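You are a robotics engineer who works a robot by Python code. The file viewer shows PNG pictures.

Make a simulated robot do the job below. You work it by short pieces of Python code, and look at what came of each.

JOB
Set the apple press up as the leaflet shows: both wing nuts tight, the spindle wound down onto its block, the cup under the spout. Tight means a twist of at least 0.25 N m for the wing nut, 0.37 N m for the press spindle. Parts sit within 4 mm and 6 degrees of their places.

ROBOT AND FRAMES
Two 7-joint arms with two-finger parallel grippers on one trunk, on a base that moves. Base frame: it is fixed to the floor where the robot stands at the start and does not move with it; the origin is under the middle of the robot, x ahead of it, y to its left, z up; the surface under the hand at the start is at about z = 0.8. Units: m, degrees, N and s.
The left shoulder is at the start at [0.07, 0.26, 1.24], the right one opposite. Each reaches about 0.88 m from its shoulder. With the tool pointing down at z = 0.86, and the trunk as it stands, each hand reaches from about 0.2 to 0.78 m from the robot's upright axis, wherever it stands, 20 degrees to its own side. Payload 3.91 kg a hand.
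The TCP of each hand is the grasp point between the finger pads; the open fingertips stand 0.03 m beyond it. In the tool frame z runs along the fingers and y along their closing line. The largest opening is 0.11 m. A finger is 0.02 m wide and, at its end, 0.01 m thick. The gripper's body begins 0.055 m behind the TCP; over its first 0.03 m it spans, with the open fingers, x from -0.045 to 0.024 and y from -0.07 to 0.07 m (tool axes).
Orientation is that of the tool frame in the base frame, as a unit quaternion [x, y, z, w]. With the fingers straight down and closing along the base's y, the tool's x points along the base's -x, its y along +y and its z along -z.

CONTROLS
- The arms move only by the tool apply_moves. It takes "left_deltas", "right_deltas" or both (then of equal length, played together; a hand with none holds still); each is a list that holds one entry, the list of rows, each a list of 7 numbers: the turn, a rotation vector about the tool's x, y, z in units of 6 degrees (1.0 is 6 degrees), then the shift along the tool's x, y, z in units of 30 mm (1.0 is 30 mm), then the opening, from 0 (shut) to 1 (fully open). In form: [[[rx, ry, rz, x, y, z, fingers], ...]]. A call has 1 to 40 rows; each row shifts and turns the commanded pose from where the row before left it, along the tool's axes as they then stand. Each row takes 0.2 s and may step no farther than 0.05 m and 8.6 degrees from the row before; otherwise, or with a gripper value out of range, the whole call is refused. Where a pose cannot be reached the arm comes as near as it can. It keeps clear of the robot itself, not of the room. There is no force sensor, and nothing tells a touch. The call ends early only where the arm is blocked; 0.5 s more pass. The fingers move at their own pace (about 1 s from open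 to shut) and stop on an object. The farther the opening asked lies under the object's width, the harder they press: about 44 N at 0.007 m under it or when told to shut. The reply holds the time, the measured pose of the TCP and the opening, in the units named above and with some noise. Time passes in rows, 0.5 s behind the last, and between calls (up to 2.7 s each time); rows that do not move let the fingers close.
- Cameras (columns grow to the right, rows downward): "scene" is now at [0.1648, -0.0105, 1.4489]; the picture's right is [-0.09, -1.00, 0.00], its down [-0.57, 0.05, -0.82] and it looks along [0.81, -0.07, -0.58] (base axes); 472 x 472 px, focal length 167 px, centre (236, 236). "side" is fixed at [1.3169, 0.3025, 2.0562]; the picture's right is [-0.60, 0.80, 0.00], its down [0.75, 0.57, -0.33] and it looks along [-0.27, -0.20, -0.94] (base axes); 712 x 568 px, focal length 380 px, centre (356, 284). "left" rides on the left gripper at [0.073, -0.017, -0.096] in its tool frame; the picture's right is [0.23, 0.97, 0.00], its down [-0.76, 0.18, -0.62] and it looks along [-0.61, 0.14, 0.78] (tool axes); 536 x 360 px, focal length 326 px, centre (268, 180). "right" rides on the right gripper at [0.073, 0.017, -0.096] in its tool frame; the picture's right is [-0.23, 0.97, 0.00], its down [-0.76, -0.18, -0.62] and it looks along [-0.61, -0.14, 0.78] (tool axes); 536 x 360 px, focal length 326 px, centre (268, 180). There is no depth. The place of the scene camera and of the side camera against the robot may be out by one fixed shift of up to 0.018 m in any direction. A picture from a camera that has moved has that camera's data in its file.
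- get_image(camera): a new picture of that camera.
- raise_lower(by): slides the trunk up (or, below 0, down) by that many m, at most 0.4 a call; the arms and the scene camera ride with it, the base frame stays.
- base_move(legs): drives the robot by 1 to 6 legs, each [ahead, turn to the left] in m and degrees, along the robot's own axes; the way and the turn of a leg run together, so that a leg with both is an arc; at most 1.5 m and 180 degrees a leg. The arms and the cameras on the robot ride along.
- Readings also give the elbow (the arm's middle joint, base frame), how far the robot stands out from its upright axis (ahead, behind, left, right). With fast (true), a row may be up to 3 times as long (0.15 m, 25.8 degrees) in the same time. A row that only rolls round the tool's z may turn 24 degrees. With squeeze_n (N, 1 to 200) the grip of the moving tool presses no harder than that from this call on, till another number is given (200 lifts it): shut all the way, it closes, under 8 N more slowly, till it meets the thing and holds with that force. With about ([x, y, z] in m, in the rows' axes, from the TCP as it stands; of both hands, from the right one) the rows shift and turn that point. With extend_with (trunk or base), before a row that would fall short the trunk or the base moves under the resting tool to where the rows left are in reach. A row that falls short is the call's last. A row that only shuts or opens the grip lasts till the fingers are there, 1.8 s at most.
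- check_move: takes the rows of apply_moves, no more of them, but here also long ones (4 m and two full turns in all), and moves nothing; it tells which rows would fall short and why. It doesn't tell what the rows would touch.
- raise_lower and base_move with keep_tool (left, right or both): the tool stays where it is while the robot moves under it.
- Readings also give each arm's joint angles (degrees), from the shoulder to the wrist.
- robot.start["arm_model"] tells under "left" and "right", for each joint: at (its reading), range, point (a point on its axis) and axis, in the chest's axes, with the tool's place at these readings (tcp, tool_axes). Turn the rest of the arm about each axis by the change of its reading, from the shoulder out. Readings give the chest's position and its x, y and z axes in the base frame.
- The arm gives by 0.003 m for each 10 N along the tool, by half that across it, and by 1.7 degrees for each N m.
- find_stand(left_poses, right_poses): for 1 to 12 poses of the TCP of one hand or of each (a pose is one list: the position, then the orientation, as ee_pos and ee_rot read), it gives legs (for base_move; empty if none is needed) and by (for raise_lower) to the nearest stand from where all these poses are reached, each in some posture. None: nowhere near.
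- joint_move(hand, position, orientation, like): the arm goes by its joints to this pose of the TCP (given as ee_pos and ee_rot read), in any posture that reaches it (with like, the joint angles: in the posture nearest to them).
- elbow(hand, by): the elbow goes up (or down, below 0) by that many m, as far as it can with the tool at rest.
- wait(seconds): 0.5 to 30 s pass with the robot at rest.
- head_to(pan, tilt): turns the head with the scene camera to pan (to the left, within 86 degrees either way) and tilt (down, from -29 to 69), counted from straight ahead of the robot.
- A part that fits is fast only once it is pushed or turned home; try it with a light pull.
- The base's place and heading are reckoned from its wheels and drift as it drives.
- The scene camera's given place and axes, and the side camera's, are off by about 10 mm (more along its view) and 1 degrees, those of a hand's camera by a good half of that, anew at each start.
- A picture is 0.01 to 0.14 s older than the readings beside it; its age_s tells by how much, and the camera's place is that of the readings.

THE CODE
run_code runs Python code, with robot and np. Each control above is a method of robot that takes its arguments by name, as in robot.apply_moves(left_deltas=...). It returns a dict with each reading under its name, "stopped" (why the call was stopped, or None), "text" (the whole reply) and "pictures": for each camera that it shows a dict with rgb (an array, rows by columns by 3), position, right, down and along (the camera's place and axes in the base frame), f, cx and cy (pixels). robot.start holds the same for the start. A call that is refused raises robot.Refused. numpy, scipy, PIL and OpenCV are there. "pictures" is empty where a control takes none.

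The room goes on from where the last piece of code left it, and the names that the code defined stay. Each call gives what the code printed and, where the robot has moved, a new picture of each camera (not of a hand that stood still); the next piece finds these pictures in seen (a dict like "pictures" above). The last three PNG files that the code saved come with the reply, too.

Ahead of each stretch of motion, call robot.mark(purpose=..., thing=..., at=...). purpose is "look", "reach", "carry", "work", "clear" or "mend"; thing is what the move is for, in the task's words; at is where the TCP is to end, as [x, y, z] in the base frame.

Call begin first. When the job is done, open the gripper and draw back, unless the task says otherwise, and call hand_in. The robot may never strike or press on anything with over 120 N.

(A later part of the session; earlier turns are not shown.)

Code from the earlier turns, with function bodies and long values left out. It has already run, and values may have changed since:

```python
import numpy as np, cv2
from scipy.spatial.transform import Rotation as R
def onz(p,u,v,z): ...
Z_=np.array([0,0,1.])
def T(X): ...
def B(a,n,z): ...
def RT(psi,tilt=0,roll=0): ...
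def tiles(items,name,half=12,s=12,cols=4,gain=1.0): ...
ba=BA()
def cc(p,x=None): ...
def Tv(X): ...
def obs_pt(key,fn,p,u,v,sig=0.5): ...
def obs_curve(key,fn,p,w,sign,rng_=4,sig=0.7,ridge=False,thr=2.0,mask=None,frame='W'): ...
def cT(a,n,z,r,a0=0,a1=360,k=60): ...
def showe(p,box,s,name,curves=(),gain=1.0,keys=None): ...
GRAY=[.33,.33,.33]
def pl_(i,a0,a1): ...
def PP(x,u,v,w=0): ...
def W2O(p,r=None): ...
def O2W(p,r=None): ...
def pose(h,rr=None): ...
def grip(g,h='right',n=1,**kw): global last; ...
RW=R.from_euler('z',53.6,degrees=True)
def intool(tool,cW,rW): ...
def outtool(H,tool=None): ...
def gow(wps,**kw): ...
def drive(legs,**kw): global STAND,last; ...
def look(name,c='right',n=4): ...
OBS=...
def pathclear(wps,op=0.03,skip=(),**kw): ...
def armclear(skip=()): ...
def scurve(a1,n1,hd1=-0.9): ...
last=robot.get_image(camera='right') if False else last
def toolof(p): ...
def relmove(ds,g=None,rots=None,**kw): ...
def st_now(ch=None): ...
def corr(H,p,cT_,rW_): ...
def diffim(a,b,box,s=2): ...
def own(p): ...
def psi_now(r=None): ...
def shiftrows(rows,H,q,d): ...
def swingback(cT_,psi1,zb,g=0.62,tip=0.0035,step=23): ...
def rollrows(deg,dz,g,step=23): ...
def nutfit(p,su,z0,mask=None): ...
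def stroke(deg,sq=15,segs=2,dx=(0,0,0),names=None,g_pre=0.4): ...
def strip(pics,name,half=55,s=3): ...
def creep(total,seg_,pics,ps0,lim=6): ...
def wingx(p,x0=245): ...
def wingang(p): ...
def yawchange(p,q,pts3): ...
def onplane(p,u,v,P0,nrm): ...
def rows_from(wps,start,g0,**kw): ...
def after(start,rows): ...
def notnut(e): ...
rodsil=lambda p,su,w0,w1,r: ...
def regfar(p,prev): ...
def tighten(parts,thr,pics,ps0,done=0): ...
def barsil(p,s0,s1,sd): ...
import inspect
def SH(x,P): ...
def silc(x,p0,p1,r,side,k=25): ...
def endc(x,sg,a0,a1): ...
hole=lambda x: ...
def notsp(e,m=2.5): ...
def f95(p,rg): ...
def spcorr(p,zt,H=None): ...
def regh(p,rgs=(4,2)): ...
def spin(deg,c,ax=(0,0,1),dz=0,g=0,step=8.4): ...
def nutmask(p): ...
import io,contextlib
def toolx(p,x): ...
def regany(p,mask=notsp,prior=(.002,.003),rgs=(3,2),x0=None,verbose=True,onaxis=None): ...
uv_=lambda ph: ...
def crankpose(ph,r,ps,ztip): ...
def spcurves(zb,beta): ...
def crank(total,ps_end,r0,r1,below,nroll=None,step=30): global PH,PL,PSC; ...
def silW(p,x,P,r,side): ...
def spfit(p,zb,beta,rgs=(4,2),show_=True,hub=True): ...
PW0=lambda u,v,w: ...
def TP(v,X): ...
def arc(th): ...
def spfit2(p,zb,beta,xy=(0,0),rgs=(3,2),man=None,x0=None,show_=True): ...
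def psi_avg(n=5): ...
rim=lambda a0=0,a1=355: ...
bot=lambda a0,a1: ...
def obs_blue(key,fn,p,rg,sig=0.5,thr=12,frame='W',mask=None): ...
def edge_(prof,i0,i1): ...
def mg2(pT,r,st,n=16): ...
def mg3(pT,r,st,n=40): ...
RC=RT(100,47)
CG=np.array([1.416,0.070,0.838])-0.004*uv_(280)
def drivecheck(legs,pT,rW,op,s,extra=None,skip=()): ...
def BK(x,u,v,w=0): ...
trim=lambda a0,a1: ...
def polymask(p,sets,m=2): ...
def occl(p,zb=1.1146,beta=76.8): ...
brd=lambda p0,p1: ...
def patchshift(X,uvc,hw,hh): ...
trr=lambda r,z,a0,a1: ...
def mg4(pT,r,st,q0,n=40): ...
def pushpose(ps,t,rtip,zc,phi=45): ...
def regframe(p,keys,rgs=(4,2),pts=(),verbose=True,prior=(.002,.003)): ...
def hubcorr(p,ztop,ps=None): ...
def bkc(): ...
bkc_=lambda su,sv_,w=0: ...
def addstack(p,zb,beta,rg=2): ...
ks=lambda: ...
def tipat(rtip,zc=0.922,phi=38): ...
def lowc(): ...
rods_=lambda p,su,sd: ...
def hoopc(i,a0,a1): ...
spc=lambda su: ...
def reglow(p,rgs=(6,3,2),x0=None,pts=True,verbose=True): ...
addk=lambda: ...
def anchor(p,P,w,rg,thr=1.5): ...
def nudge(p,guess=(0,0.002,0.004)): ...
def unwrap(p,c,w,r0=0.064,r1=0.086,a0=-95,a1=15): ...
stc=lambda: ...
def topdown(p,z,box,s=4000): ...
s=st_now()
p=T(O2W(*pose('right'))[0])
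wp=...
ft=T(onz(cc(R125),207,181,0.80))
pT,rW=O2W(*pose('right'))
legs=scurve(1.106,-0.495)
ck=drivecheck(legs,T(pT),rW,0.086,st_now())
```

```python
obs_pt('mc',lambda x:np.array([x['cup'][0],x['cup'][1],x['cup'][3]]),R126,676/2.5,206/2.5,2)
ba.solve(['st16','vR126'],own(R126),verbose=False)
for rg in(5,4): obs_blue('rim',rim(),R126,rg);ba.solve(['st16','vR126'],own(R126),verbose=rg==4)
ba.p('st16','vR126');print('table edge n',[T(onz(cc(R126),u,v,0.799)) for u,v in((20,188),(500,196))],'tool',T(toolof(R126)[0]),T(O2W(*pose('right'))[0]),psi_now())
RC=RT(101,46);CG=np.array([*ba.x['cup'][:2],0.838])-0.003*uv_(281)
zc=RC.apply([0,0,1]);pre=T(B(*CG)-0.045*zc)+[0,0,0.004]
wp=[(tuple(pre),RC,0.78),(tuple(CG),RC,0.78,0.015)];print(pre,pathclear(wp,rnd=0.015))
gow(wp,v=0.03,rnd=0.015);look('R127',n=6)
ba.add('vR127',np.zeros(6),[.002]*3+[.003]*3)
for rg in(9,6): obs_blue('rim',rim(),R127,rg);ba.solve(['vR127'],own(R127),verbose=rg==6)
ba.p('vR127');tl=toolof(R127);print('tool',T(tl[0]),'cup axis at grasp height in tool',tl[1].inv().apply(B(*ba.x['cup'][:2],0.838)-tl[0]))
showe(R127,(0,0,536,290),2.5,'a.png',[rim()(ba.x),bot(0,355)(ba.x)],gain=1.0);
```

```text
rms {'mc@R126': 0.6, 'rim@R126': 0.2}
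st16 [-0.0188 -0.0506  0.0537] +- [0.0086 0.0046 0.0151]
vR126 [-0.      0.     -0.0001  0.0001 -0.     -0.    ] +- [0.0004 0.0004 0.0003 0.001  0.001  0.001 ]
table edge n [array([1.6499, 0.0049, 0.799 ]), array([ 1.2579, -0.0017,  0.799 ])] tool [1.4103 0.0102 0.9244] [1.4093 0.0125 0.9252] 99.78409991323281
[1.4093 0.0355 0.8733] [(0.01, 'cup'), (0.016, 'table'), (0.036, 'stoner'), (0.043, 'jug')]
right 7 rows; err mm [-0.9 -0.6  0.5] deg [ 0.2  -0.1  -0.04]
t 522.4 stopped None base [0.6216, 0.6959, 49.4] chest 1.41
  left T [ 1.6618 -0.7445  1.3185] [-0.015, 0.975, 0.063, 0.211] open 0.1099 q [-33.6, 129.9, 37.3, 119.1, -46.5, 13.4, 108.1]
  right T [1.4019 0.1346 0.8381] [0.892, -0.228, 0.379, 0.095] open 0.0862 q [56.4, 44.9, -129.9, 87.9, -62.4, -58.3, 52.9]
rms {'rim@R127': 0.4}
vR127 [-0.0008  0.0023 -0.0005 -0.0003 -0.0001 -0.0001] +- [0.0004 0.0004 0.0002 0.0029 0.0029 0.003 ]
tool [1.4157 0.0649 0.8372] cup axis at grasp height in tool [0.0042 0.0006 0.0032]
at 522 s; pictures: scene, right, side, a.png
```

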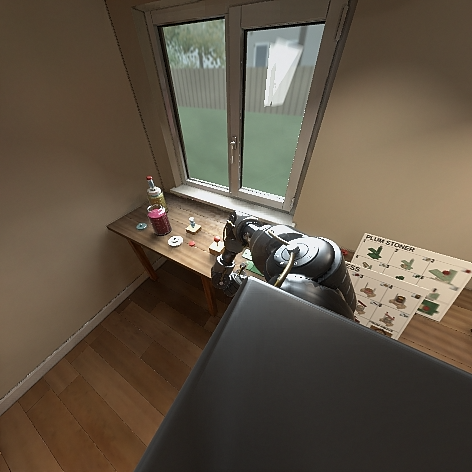

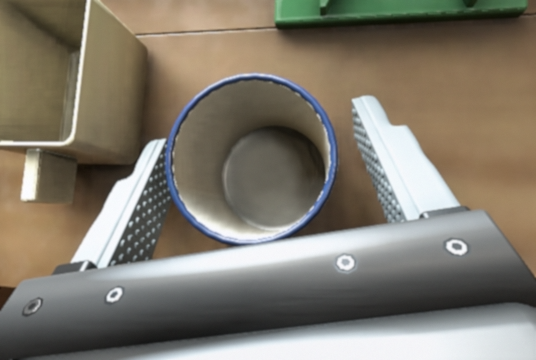

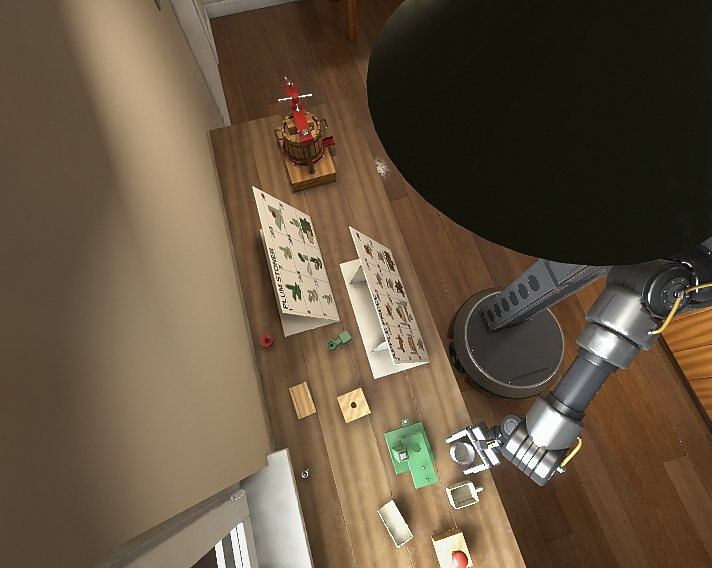

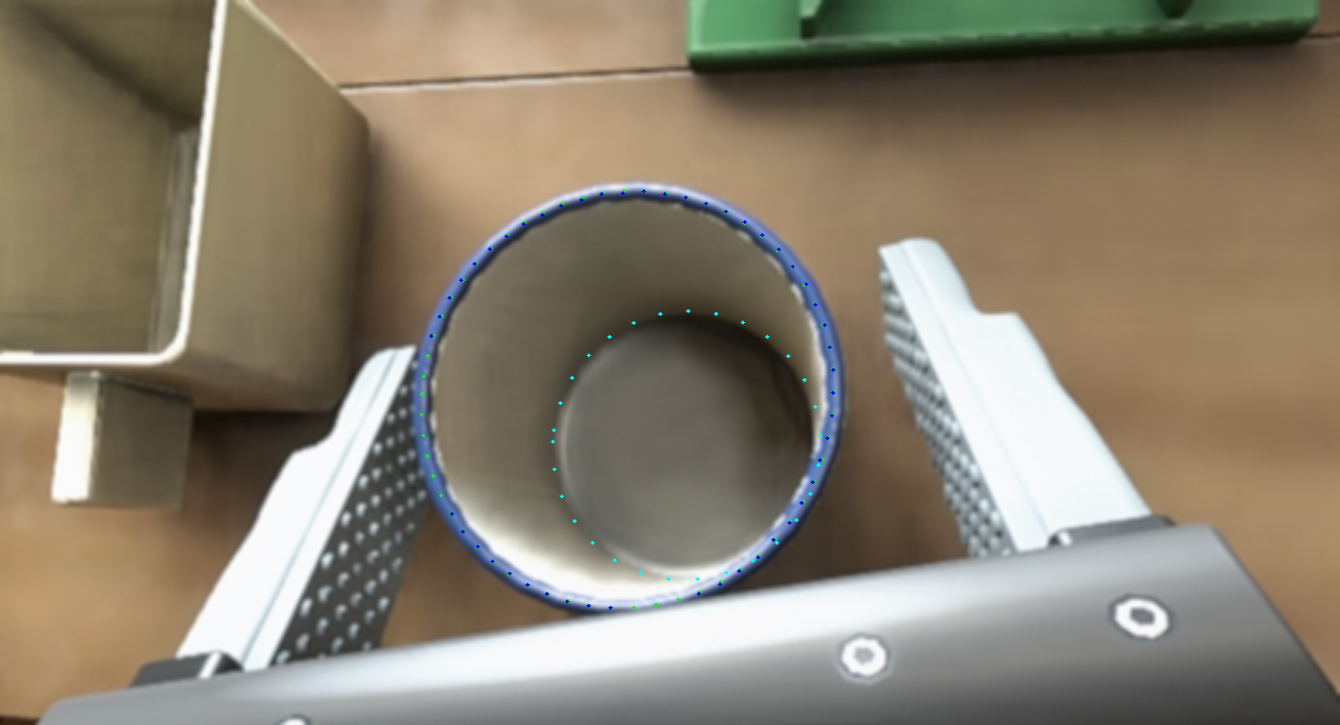

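```python
grip(0,squeeze_n=18);look('R128',n=6);Z128=O2W(*pose('right'))[0][2]
ba.add('vR128',np.zeros(6),[.002]*3+[.003]*3);ba.x['vR128']=ba.x['vR127'].copy();op_=R128.pop('open')
for rg in(8,6): obs_blue('rim',rim(),R128,rg,mask=lambda e:e[:,1]<236);ba.solve(['vR128'],own(R128),verbose=rg==6)
R128['open']=op_;ba.p('vR128');tl=toolof(R128);HC=intool(tl,B(*ba.x['cup'][:2],0.799),RW);print('tool',T(tl[0]),'reading z',Z128,'cup foot in tool',HC[0])
showe(R128,(0,0,536,290),2.5,'a.png',[rim()(ba.x),bot(0,355)(ba.x)],gain=1.0);
```

```text
opening 0.0589 stopped None T [1.4162 0.0652 0.8383]
rms {'rim@R128': 0.5}
vR128 [ 0.0007  0.0013 -0.0002  0.0002  0.0005 -0.0002] +- [0.0004 0.0004 0.0002 0.0029 0.0029 0.003 ]
tool [1.4149 0.0654 0.8368] reading z 0.8382637478622732 cup foot in tool [-0.0237 -0.0004  0.0298]
at 524 s; pictures: scene, right, side, a.png
```

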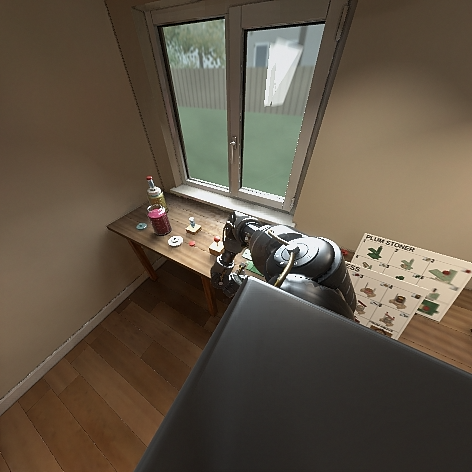

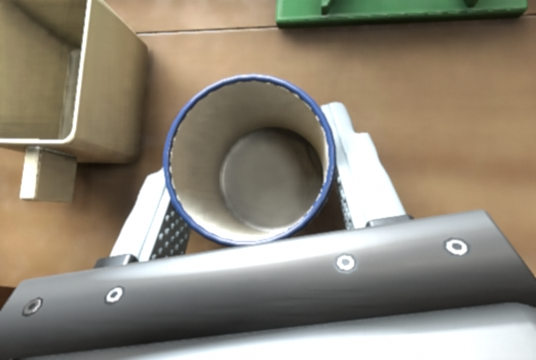

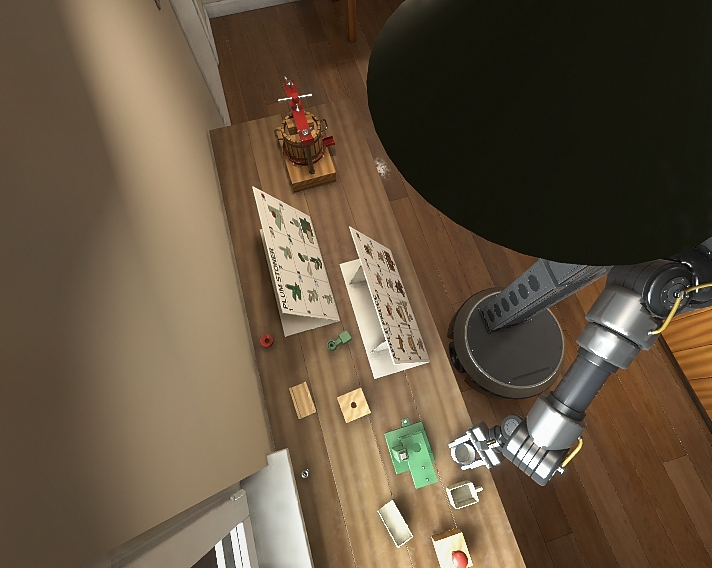

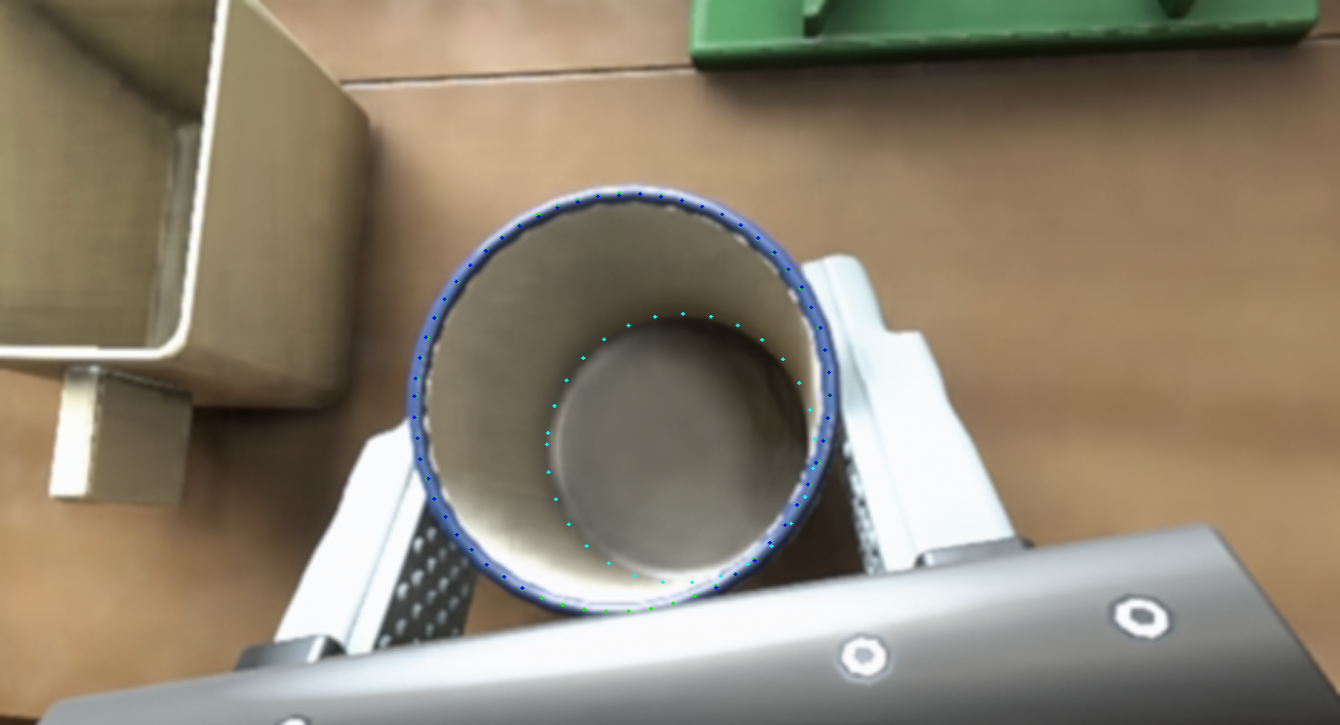

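```python
PT=PP(ba.x,0,-0.124,0);PT[2]=0.838
robot.mark(purpose='carry',thing='cup',at=[float(v) for v in W2O(B(*PT),RC)[0]])
OBS.pop('cup');rn=O2W(*pose('right'))[1];p=T(O2W(*pose('right'))[0])
wp=[((p[0],p[1]-0.004,p[2]+0.03),rn,0,0.02),((p[0]-0.008,0.010,0.89),rn,0)]
gow(wp,v=0.03,rnd=0.015);look('R129',n=4)
pT,rW=O2W(*pose('right'));cc_=outtool(HC)[0];cupS=np.vstack([np.c_[cT(cc_[0],cc_[1],cc_[2]+z,0.028,k=12),np.full(12,0.003)] for z in(0.003,0.03,0.056)])
legs=scurve(0.245-(cc_[0]-st_now()[0]),-0.49,hd1=-1.0);ck=drivecheck(legs,T(pT),rW,0.06,st_now(),extra=cupS);print(legs,ck,last['right_opening'])
print(diffim.__name__, np.abs(R129['rgb'][150:230,200:300].astype(float)-R128['rgb'][150:230,200:300]).mean())
```

```text
right 5 rows; err mm [ 1.7 -2.8  0.5] deg [ 0.1   0.21 -0.07]
t 525.8 stopped None base [0.6216, 0.6959, 49.4] chest 1.4076
  left T [ 1.662  -0.7448  1.3184] [-0.015, 0.975, 0.062, 0.211] open 0.1099 q [-33.4, 130.0, 37.3, 119.0, -46.7, 13.7, 108.1]
  right T [1.3989 0.0787 0.8907] [0.892, -0.226, 0.378, 0.098] open 0.0589 q [65.6, 34.1, -142.3, 103.0, -83.7, -51.1, 87.8]
[[-0.5817, 3.03], [-0.5817, -2.91]] [(0.039, 'apple'), (0.054, 'table'), (0.071, 'spout'), (0.088, 'stoner')] 0.0589
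diffim 8.296791666666667
at 526 s; pictures: scene, right, side
```

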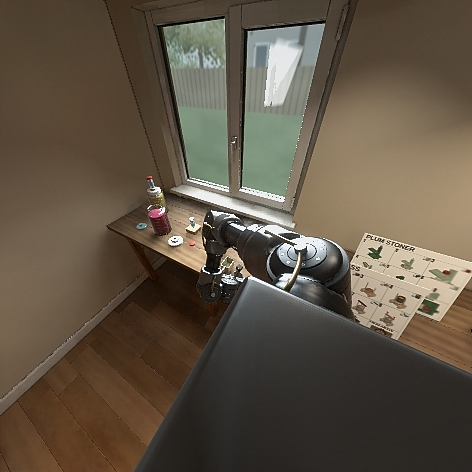

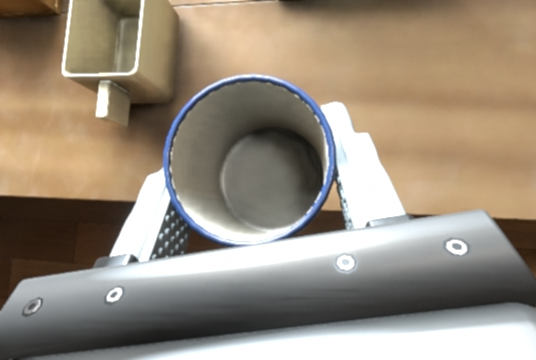

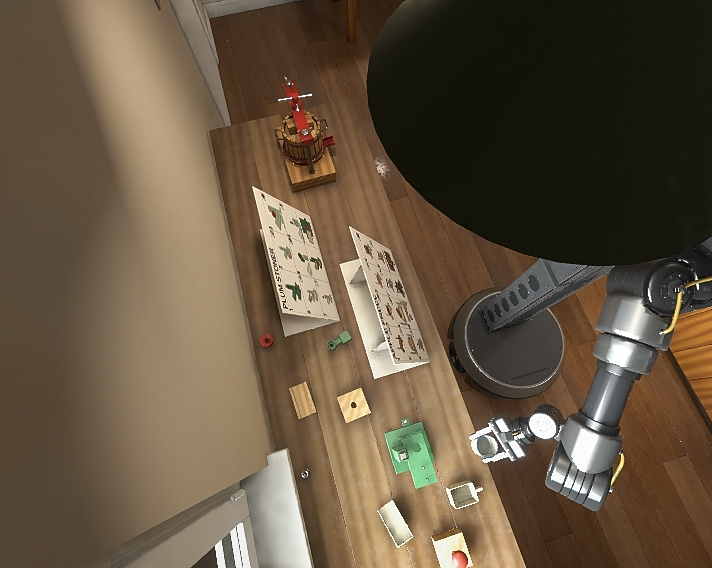

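```python
legs=scurve(0.245-(cc_[0]-st_now()[0])+0.008,-0.505,hd1=-1.3);drive(legs);look('R130',n=6);print(outtool(HC)[0],psi_now())
showe(R130,(0,0,536,290),2.5,'a.png',lowc(),gain=1.3);
```

```text
stand 17 at [-0.0472 -0.5093] heading -1.3 stopped None t 531.8
[0.2526 0.006  0.8538] 100.84056915513406
at 532 s; pictures: scene, right, left, side, a.png
```

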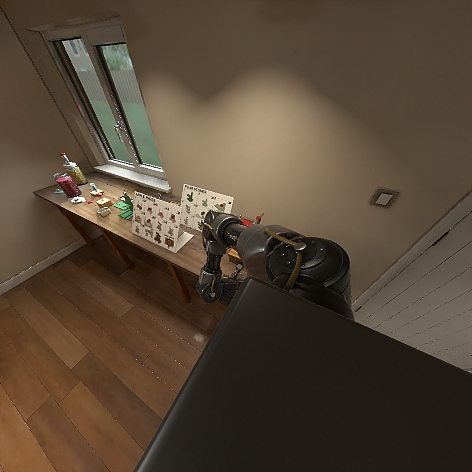

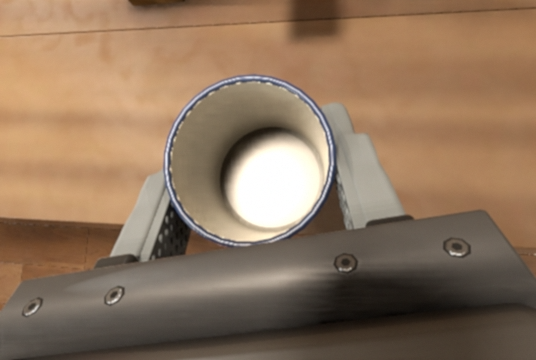

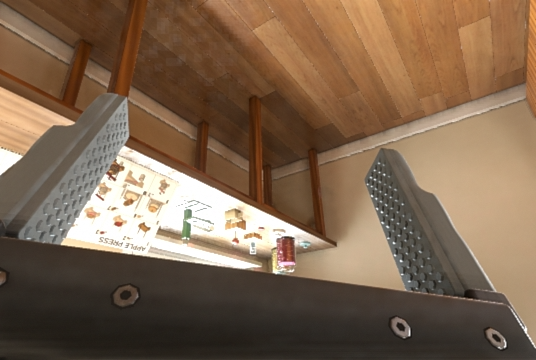

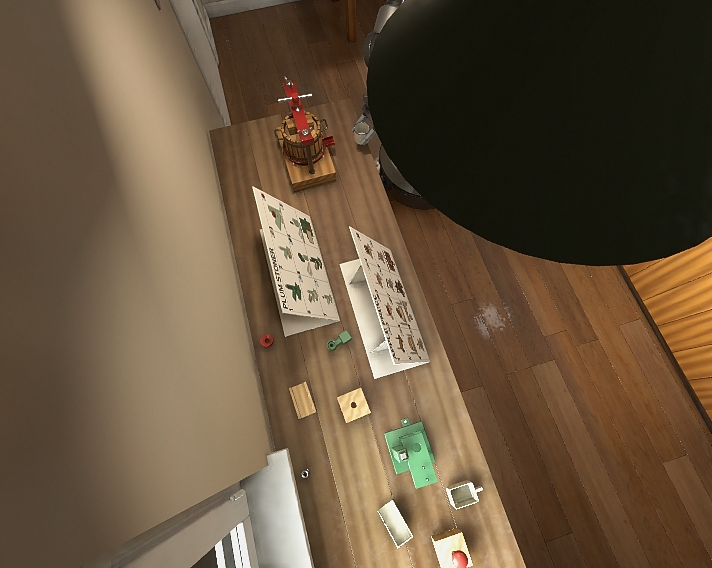

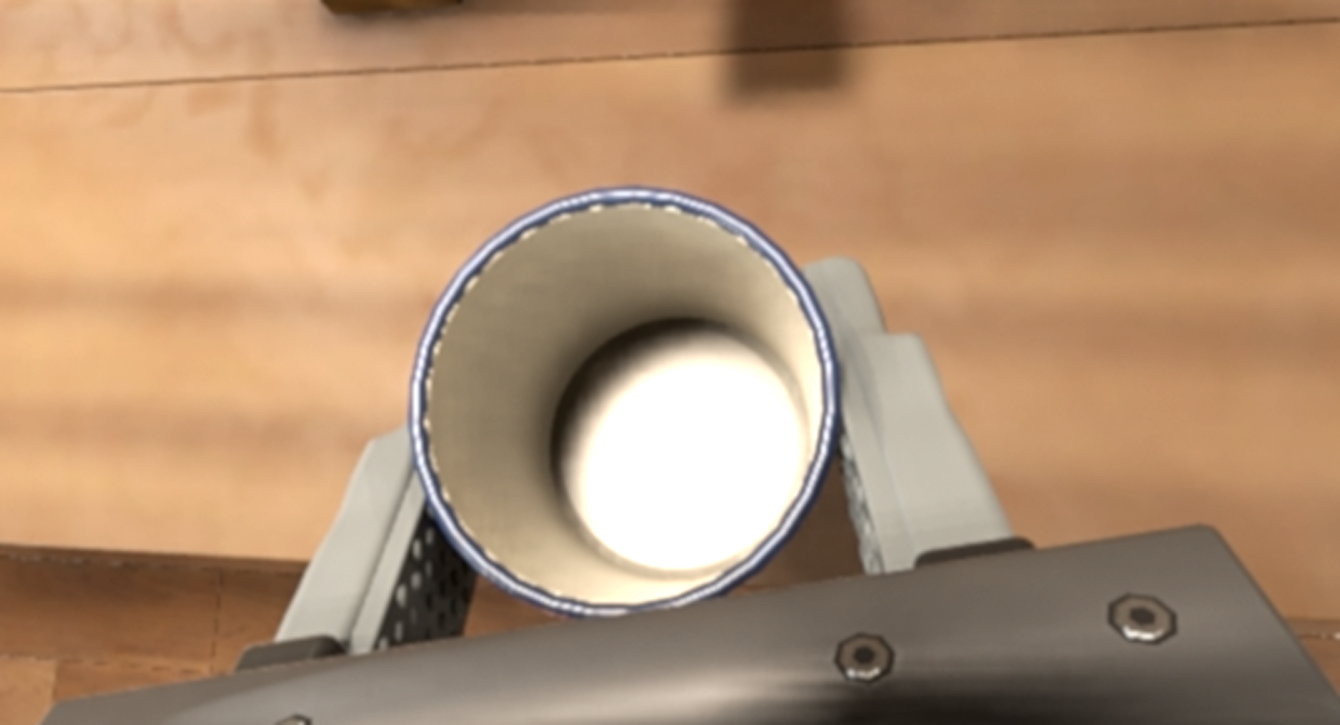

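```python
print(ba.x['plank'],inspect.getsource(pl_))
obs_pt('foot',lambda x:PP(x,0.1339,-0.084,-0.069),R130,132,5.6,2)
for i,(u,v) in enumerate(((8,36.4),(528,8.4))):
    ba.obs[f'pk{i}@R130']=lambda x,u=u,v=v:np.array([(Tv(onz(cc(R130,x),u,v,0.799))[1]-np.interp(Tv(onz(cc(R130,x),u,v,0.799))[0],*pl_(0,0,0.6)(x)[:,:2].T))/0.001])
ba.solve(['st17','vR130'],own(R130));ba.p('st17');c_,rv=outtool(HC,toolof(R130));print('cup',c_,rv,'table edge',[T(onz(cc(R130),u,v,0.799)) for u,v in((10,218),(525,253))])
TG=PP(ba.x,0,-0.124,0);TG[2]=0.799;print(TG)
```

```text
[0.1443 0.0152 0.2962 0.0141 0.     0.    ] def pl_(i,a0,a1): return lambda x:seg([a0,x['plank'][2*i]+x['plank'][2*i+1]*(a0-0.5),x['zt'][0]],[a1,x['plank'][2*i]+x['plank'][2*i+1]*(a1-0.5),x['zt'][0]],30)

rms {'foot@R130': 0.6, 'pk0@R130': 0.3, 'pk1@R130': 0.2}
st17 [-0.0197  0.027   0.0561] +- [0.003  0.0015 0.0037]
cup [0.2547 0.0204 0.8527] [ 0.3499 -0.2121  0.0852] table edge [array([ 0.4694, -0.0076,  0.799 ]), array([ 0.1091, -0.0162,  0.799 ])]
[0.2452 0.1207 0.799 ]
at 532 s; pictures: none, as the robot has not moved
```

```python
def cupcorr(p,tg,H=None):
    H=H or HC;tl=toolof(p);ax=(tl[1]*H[1]).apply([0,0,1]);q=R.from_rotvec(np.cross(ax,Z_));return corr(H,p,tg,q*tl[1]*H[1])
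dT,q=cupcorr(R130,TG+[0,-0.05,0.005]);print(dT,q.as_rotvec(degrees=True))
relmove([dT*[0.7,0.55,0.8],dT],rots=[q,q],v=0.022,rnd=0.015);look('R131',n=6)
showe(R131,(0,0,536,290),2.5,'a.png',lowc(),gain=1.3);print(outtool(HC)[0])
```

```text
[-0.0094  0.0501 -0.0487] [-0.3782 -0.156  -0.    ]
right 5 rows; err mm [ 0.4  1.4 -0.6] deg [-0.03  0.04 -0.05]
t 534.0 stopped None base [-0.1232, -0.1918, 49.2] chest 1.4074
  left T [ 0.5141 -0.8161  1.3166] [-0.014, 0.975, 0.061, 0.212] open 0.1099 q [-33.3, 130.0, 37.3, 119.0, -46.7, 13.8, 108.2]
  right T [0.2336 0.0539 0.8418] [0.891, -0.227, 0.379, 0.1] open 0.0589 q [58.2, 42.7, -135.9, 91.4, -66.1, -57.7, 62.3]
[0.2469 0.0705 0.8045]
at 534 s; pictures: scene, right, left, side, a.png
```

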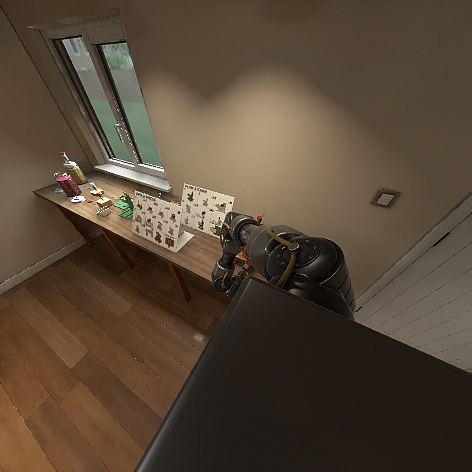

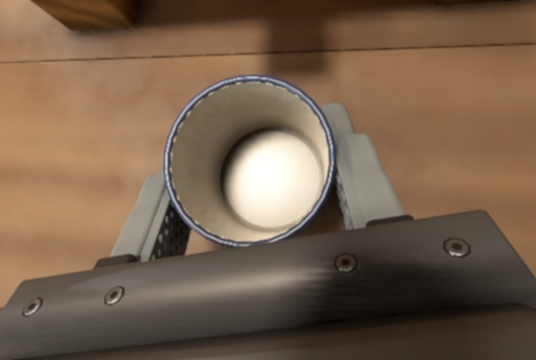

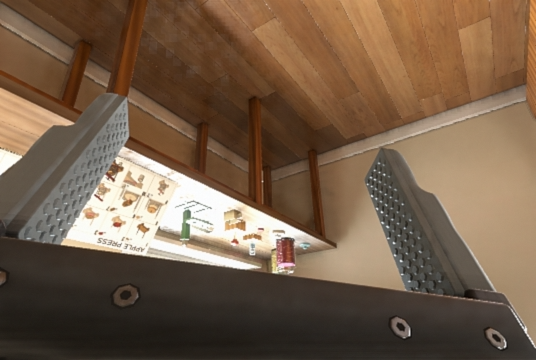

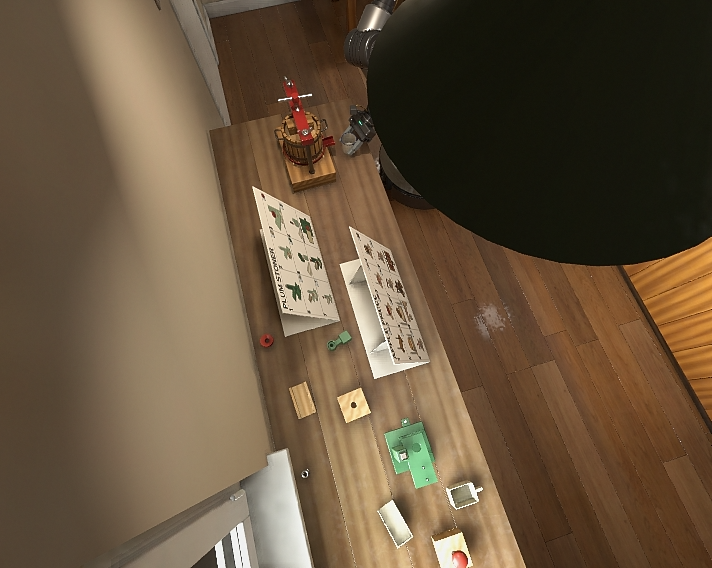

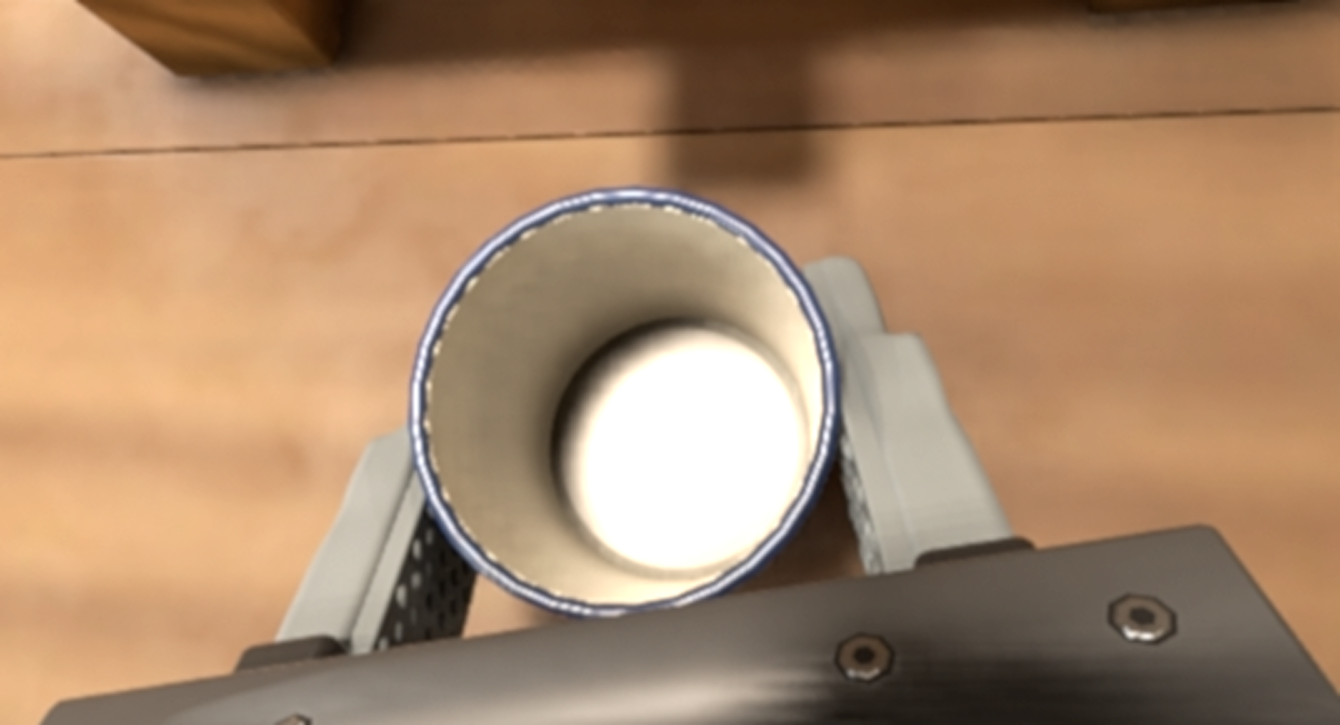

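```python
ba.add('ft',[0.088],[0.01]);ftc=lambda su,outer:(lambda x:PP(x,su*(0.1339 if outer else x['ft'][0]),-0.084,0.799-x['press'][3]))
tiles([(R131,70.4,29.6,1.6),(R131,133.2,26.4,2),(R131,435.2,4.8,2.5),(R131,518,1,2.5)],'b.png')
for i,(f,u,v,sg) in enumerate(((ftc(1,1),70.4,29.6,0.8),(ftc(1,0),133.2,26.4,1),(ftc(-1,0),435.2,4.8,1),(ftc(-1,1),519,0.3,3))): obs_pt(f'ft{i}',f,R131,u,v,sg)
ba.add('vR131',np.zeros(6),[.002]*3+[.003]*3)
obs_curve('pk',pl_(0,0.09,0.42),R131,GRAY,1,4,ridge=True,thr=0.4)
ba.solve(['vR131','ft'],own(R131));ba.p('vR131','ft');print(outtool(HC,toolof(R131)),'reading lift',O2W(*pose('right'))[0][2]-Z128)
showe(R131,(0,0,536,130),2.5,'a.png',[np.array([ftc(su,o)(ba.x) for su in(1,-1) for o in(0,1)]),pl_(0,0.09,0.42)(ba.x)],gain=1.6);
```

```text
rms {'ft0@R131': 3.1, 'ft1@R131': 1.7, 'ft2@R131': 3.0, 'ft3@R131': 3.0, 'pk@R131': 0.2}
vR131 [ 0.0033  0.0035 -0.0055 -0.0013  0.0012 -0.0003] +- [0.0008 0.0006 0.001  0.0028 0.0026 0.0015]
ft [0.088] +- [0.0007]
(array([0.2424, 0.0668, 0.8079]), array([-0.1071,  0.1582,  0.005 ])) reading lift 0.003971638633166297
at 534 s; pictures: b.png, a.png
```

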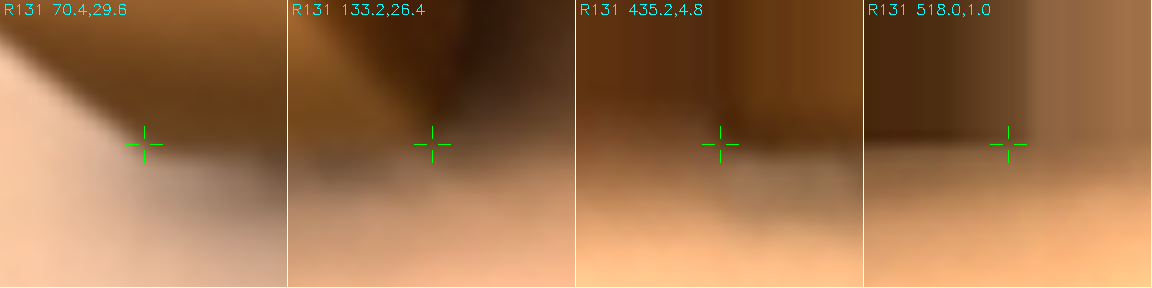

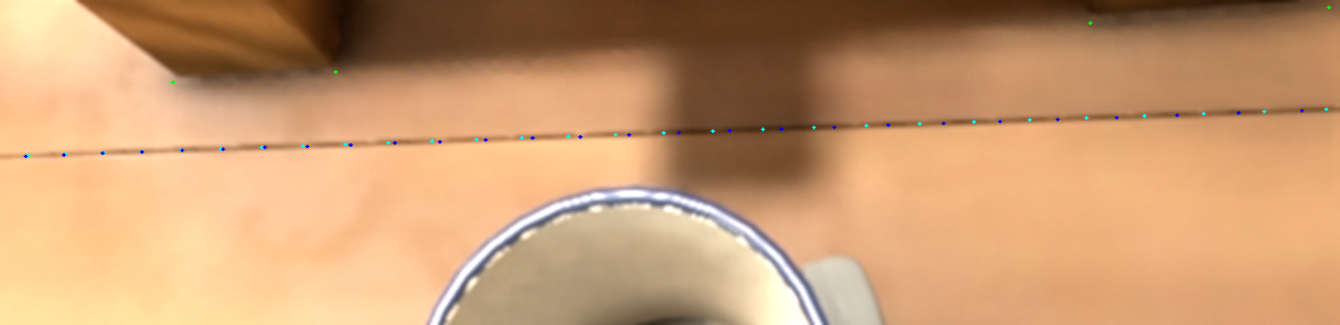

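```python
relmove([np.array([0.0025,0.028,-0.001])],v=0.012);look('R132',n=8);print('reading lift',O2W(*pose('right'))[0][2]-Z128,outtool(HC)[0])
ba.add('vR132',np.zeros(6),[.003]*3+[.003]*3);ba.x['vR132']=ba.x['vR131']*0.5
showe(R132,(0,0,536,290),2.5,'a.png',lowc(),gain=1.3);
```

```text
right 4 rows; err mm [ 1.  -0.8 -0.1] deg [-0.07 -0.01 -0.11]
t 535.2 stopped None base [-0.1232, -0.1918, 49.2] chest 1.4079
  left T [ 0.5139 -0.8159  1.3167] [-0.014, 0.975, 0.061, 0.212] open 0.1099 q [-33.3, 129.9, 37.3, 119.0, -46.7, 13.7, 108.1]
  right T [0.2352 0.0831 0.8413] [0.891, -0.228, 0.379, 0.101] open 0.0589 q [56.6, 48.8, -131.3, 89.2, -57.5, -59.3, 48.1]
reading lift 0.002888471291948136 [0.2494 0.0998 0.8034]
at 535 s; pictures: scene, right, side, a.png
```

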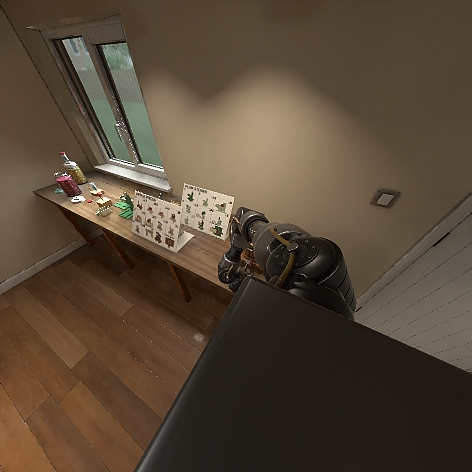

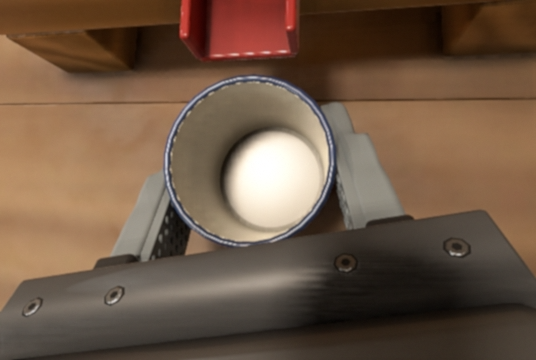

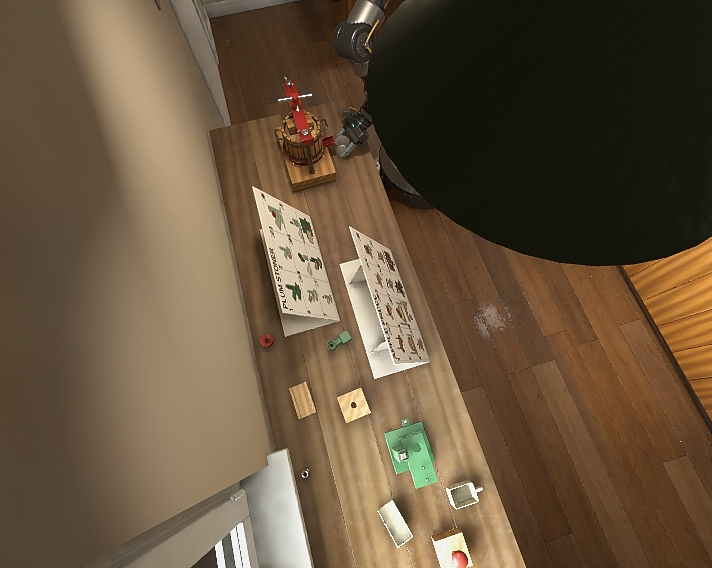

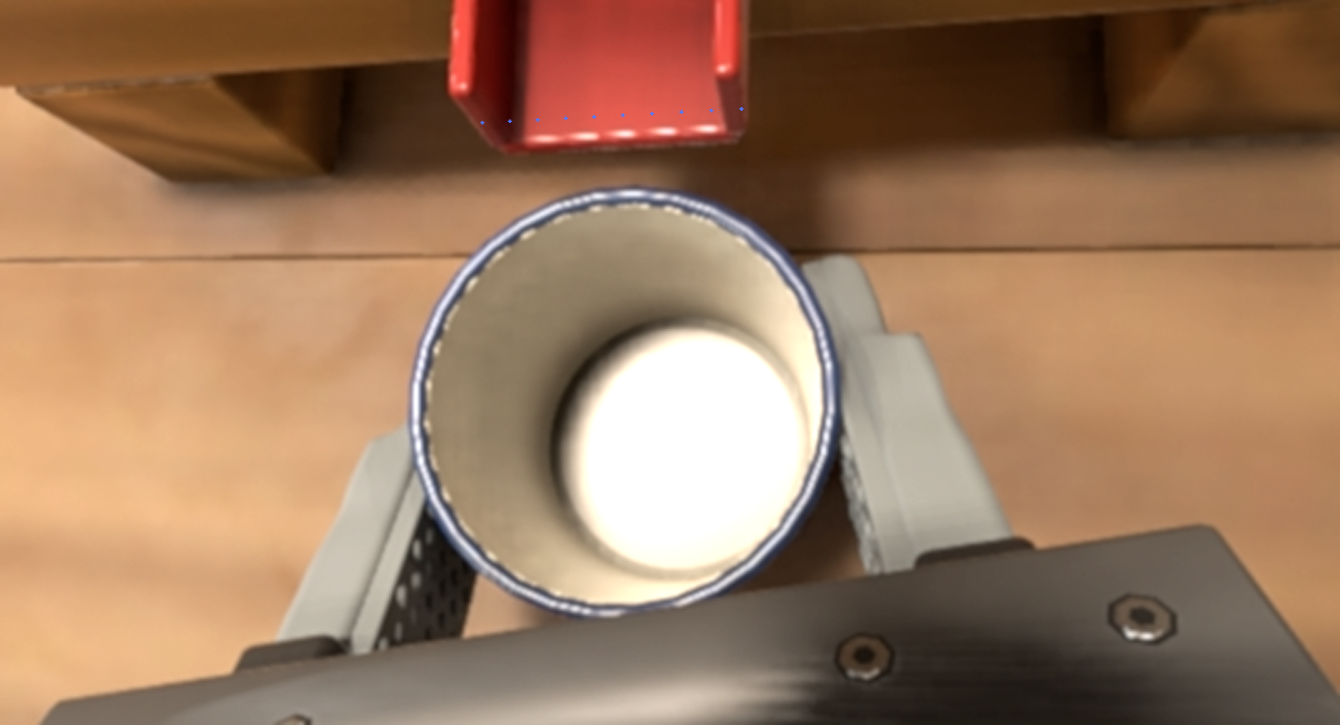

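```python
ba.add('ft',[0.088,0.132,0.081],[0.005,0.003,0.003]);ftc=lambda su,outer:(lambda x:PP(x,su*x['ft'][1 if outer else 0],-x['ft'][2],0.799-x['press'][3]))
for k in own(R131):
    if k.startswith('ft'): ba.obs.pop(k)
for i,(f,u,v,sg) in enumerate(((ftc(1,1),70.4,29.9,0.8),(ftc(1,0),133.4,26.4,1),(ftc(-1,0),436,5.2,1))): obs_pt(f'ft{i}',f,R131,u,v,sg)
for i,(f,u,v,sg) in enumerate(((ftc(1,1),68,72.2,0.8),(ftc(1,0),132.5,70,1),(ftc(-1,0),445,55.5,1))): obs_pt(f'ft{i}',f,R132,u,v,sg)
ba.add('spv',[0.0158,0.1176,0.0127,0.0,0.0],[.0005,.0005,.001,.001,.0007])
def SPE(x,u,dv,w): return PP(x,x['spv'][4]+u*x['spv'][0],-x['spv'][1]+dv,x['spv'][3]+w*x['spv'][2])
def spobs(p,rg,L=0.012):
    obs_curve('sb',lambda x:SPE(x,np.linspace(-0.85,0.85,20),0,0),p,[1,-1.5,0],0,rg)
    obs_curve('sl',lambda x:SPE(x,1,np.linspace(0.001,L,12),1),p,[1,-1.5,0],0,rg);obs_curve('sle',lambda x:SPE(x,1,0,np.linspace(0.15,0.85,10)),p,[1,-1.5,0],0,rg)
    obs_curve('sr',lambda x:SPE(x,-1,np.linspace(0.002,L+0.006,12),0),p,[1,-1.5,0],0,rg)
for i,(a_,u,v) in enumerate((((1,0,1),180.5,38.5),((-1,0,1),295.2,30),((1,0,0),202,61.5),((-1,0,0),297.3,56.3))): obs_pt(f'sp{i}',lambda x,a_=a_:SPE(x,*a_),R132,u,v,1.5)
ba.add('vR132',np.zeros(6),[.003]*3+[.003]*3);ba.add('vR131',np.zeros(6),[.003]*3+[.003]*3)
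keys=['vR131','vR132','ft','spv'];ba.solve(keys,own(R131)+own(R132),verbose=False)
for rg in(4,2):
    obs_curve('pk',pl_(0,0.09,0.42),R132,GRAY,1,rg+2,ridge=True,thr=0.4,mask=lambda e:(e[:,0]<180)|(e[:,0]>350));spobs(R132,rg);ba.solve(keys,own(R131)+own(R132),verbose=rg==2)
ba.p(*keys);c_,rv=outtool(HC,toolof(R132));print('cup',c_,rv,'target',TG,'to go',TG-c_)
showe(R132,(0,0,536,130),2.5,'a.png',[np.array([ftc(su,o)(ba.x) for su in(1,-1) for o in(0,1)]),pl_(0,0.09,0.42)(ba.x),np.array([SPE(ba.x,u,0,w) for u in(1,-1) for w in(0,1)])],gain=1.5);
```

```text
rms {'pk@R131': 0.1, 'ft0@R131': 0.2, 'ft1@R131': 0.4, 'ft2@R131': 0.4, 'ft0@R132': 0.1, 'ft1@R132': 0.6, 'ft2@R132': 0.5, 'sp0@R132': 1.4, 'sp1@R132': 2.0, 'sp2@R132': 1.5, 'sp3@R132': 0.9, 'pk@R132': 0.2, 'sb@R132': 0.6, 'sl@R132': 1.4, 'sle@R132': 0.3, 'sr@R132': 1.6}
vR131 [ 0.0036  0.0008  0.0016 -0.0004  0.0008 -0.0002] +- [0.0008 0.0008 0.0017 0.0029 0.0027 0.0015]
vR132 [ 0.0034  0.0016  0.0013  0.0022  0.002  -0.0004] +- [0.0006 0.0006 0.0015 0.0027 0.0025 0.0012]
ft [0.085  0.1279 0.0829] +- [0.0008 0.0012 0.0003]
spv [ 0.0156  0.1165  0.0146  0.0021 -0.0006] +- [0.0002 0.0004 0.0003 0.0008 0.0004]
cup [0.2464 0.0988 0.7992] [-0.2983  0.1173 -0.0119] target [0.2452 0.1207 0.799 ] to go [-0.0013  0.0219 -0.0002]
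at 535 s; pictures: a.png
```

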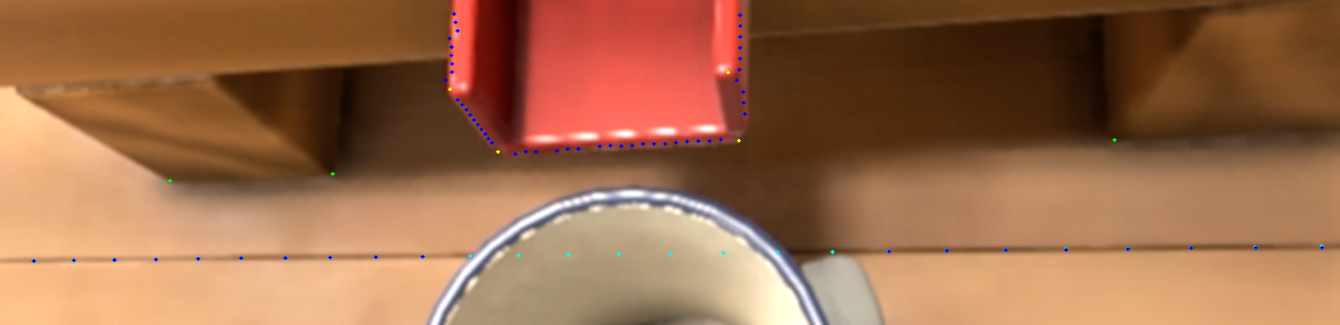

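```python
relmove([np.array([-0.0013,0.022,0.0003])],v=0.01);look('R133',n=8);print('reading lift',O2W(*pose('right'))[0][2]-Z128,outtool(HC)[0])
ba.add('vR133',np.zeros(6),[.003]*3+[.003]*3);ba.x['vR133']=ba.x['vR132'].copy()
def spreg(p,keys,rgs=(6,3,2)):
    for rg in rgs:
        with contextlib.redirect_stdout(io.StringIO()):
            obs_curve('pk',pl_(0,0.09,0.42),p,GRAY,1,rg+1,ridge=True,thr=0.4,mask=lambda e:(e[:,0]<150)|(e[:,0]>385));spobs(p,rg,L=0.02)
            obs_curve('ftb1',lambda x:PP(x,np.linspace(0.089,0.124,14),-x['ft'][2],0.799-x['press'][3]),p,GRAY,0,min(rg,3),thr=1)
            obs_curve('fts1',lambda x:PP(x,x['ft'][1],-x['ft'][2],0.799-x['press'][3]+np.linspace(0.004,0.035,14)),p,GRAY,0,rg,thr=1)
        ba.solve(keys,[k for v in(R131,R132,p) for k in own(v)] if len(keys)>1 else own(p),verbose=rg==rgs[-1])
spreg(R133,['vR133']);ba.p('vR133');c_,rv=outtool(HC,toolof(R133));print('cup',c_,rv,'to go',TG-c_)
showe(R133,(0,0,536,260),2.5,'a.png',[np.array([ftc(su,o)(ba.x) for su in(1,-1) for o in(0,1)]),pl_(0,0.09,0.42)(ba.x),np.array([SPE(ba.x,u,0,w) for u in(1,-1) for w in(0,1)]),PP(ba.x,np.linspace(-0.13,0.13,60),-0.084,0)],gain=1.4);
```

```text
right 4 rows; err mm [-0.1  0.6  0.4] deg [ 0.09 -0.02  0.07]
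t 536.5 stopped None base [-0.1232, -0.1918, 49.2] chest 1.4071
  left T [ 0.5139 -0.8159  1.3169] [-0.014, 0.975, 0.062, 0.212] open 0.1099 q [-33.2, 130.0, 37.4, 119.0, -46.7, 13.9, 108.2]
  right T [0.232  0.1051 0.8418] [0.891, -0.227, 0.379, 0.1] open 0.0589 q [54.5, 53.8, -126.5, 88.4, -50.7, -60.5, 36.8]
reading lift 0.003635393118645469 [0.2486 0.1213 0.8042]
rms {'pk@R133': 1.2, 'sb@R133': 0.5, 'sl@R133': 1.2, 'sle@R133': 0.7, 'sr@R133': 0.5, 'ftb1@R133': 1.1, 'fts1@R133': 0.5}
vR133 [ 0.0033  0.0042 -0.0002  0.0117  0.0037  0.001 ] +- [0.0002 0.0002 0.0002 0.0012 0.002  0.0008]
cup [0.2444 0.1204 0.8007] [-0.6776  0.1446 -0.2459] to go [ 0.0008  0.0003 -0.0017]
at 536 s; pictures: scene, right, side, a.png
```

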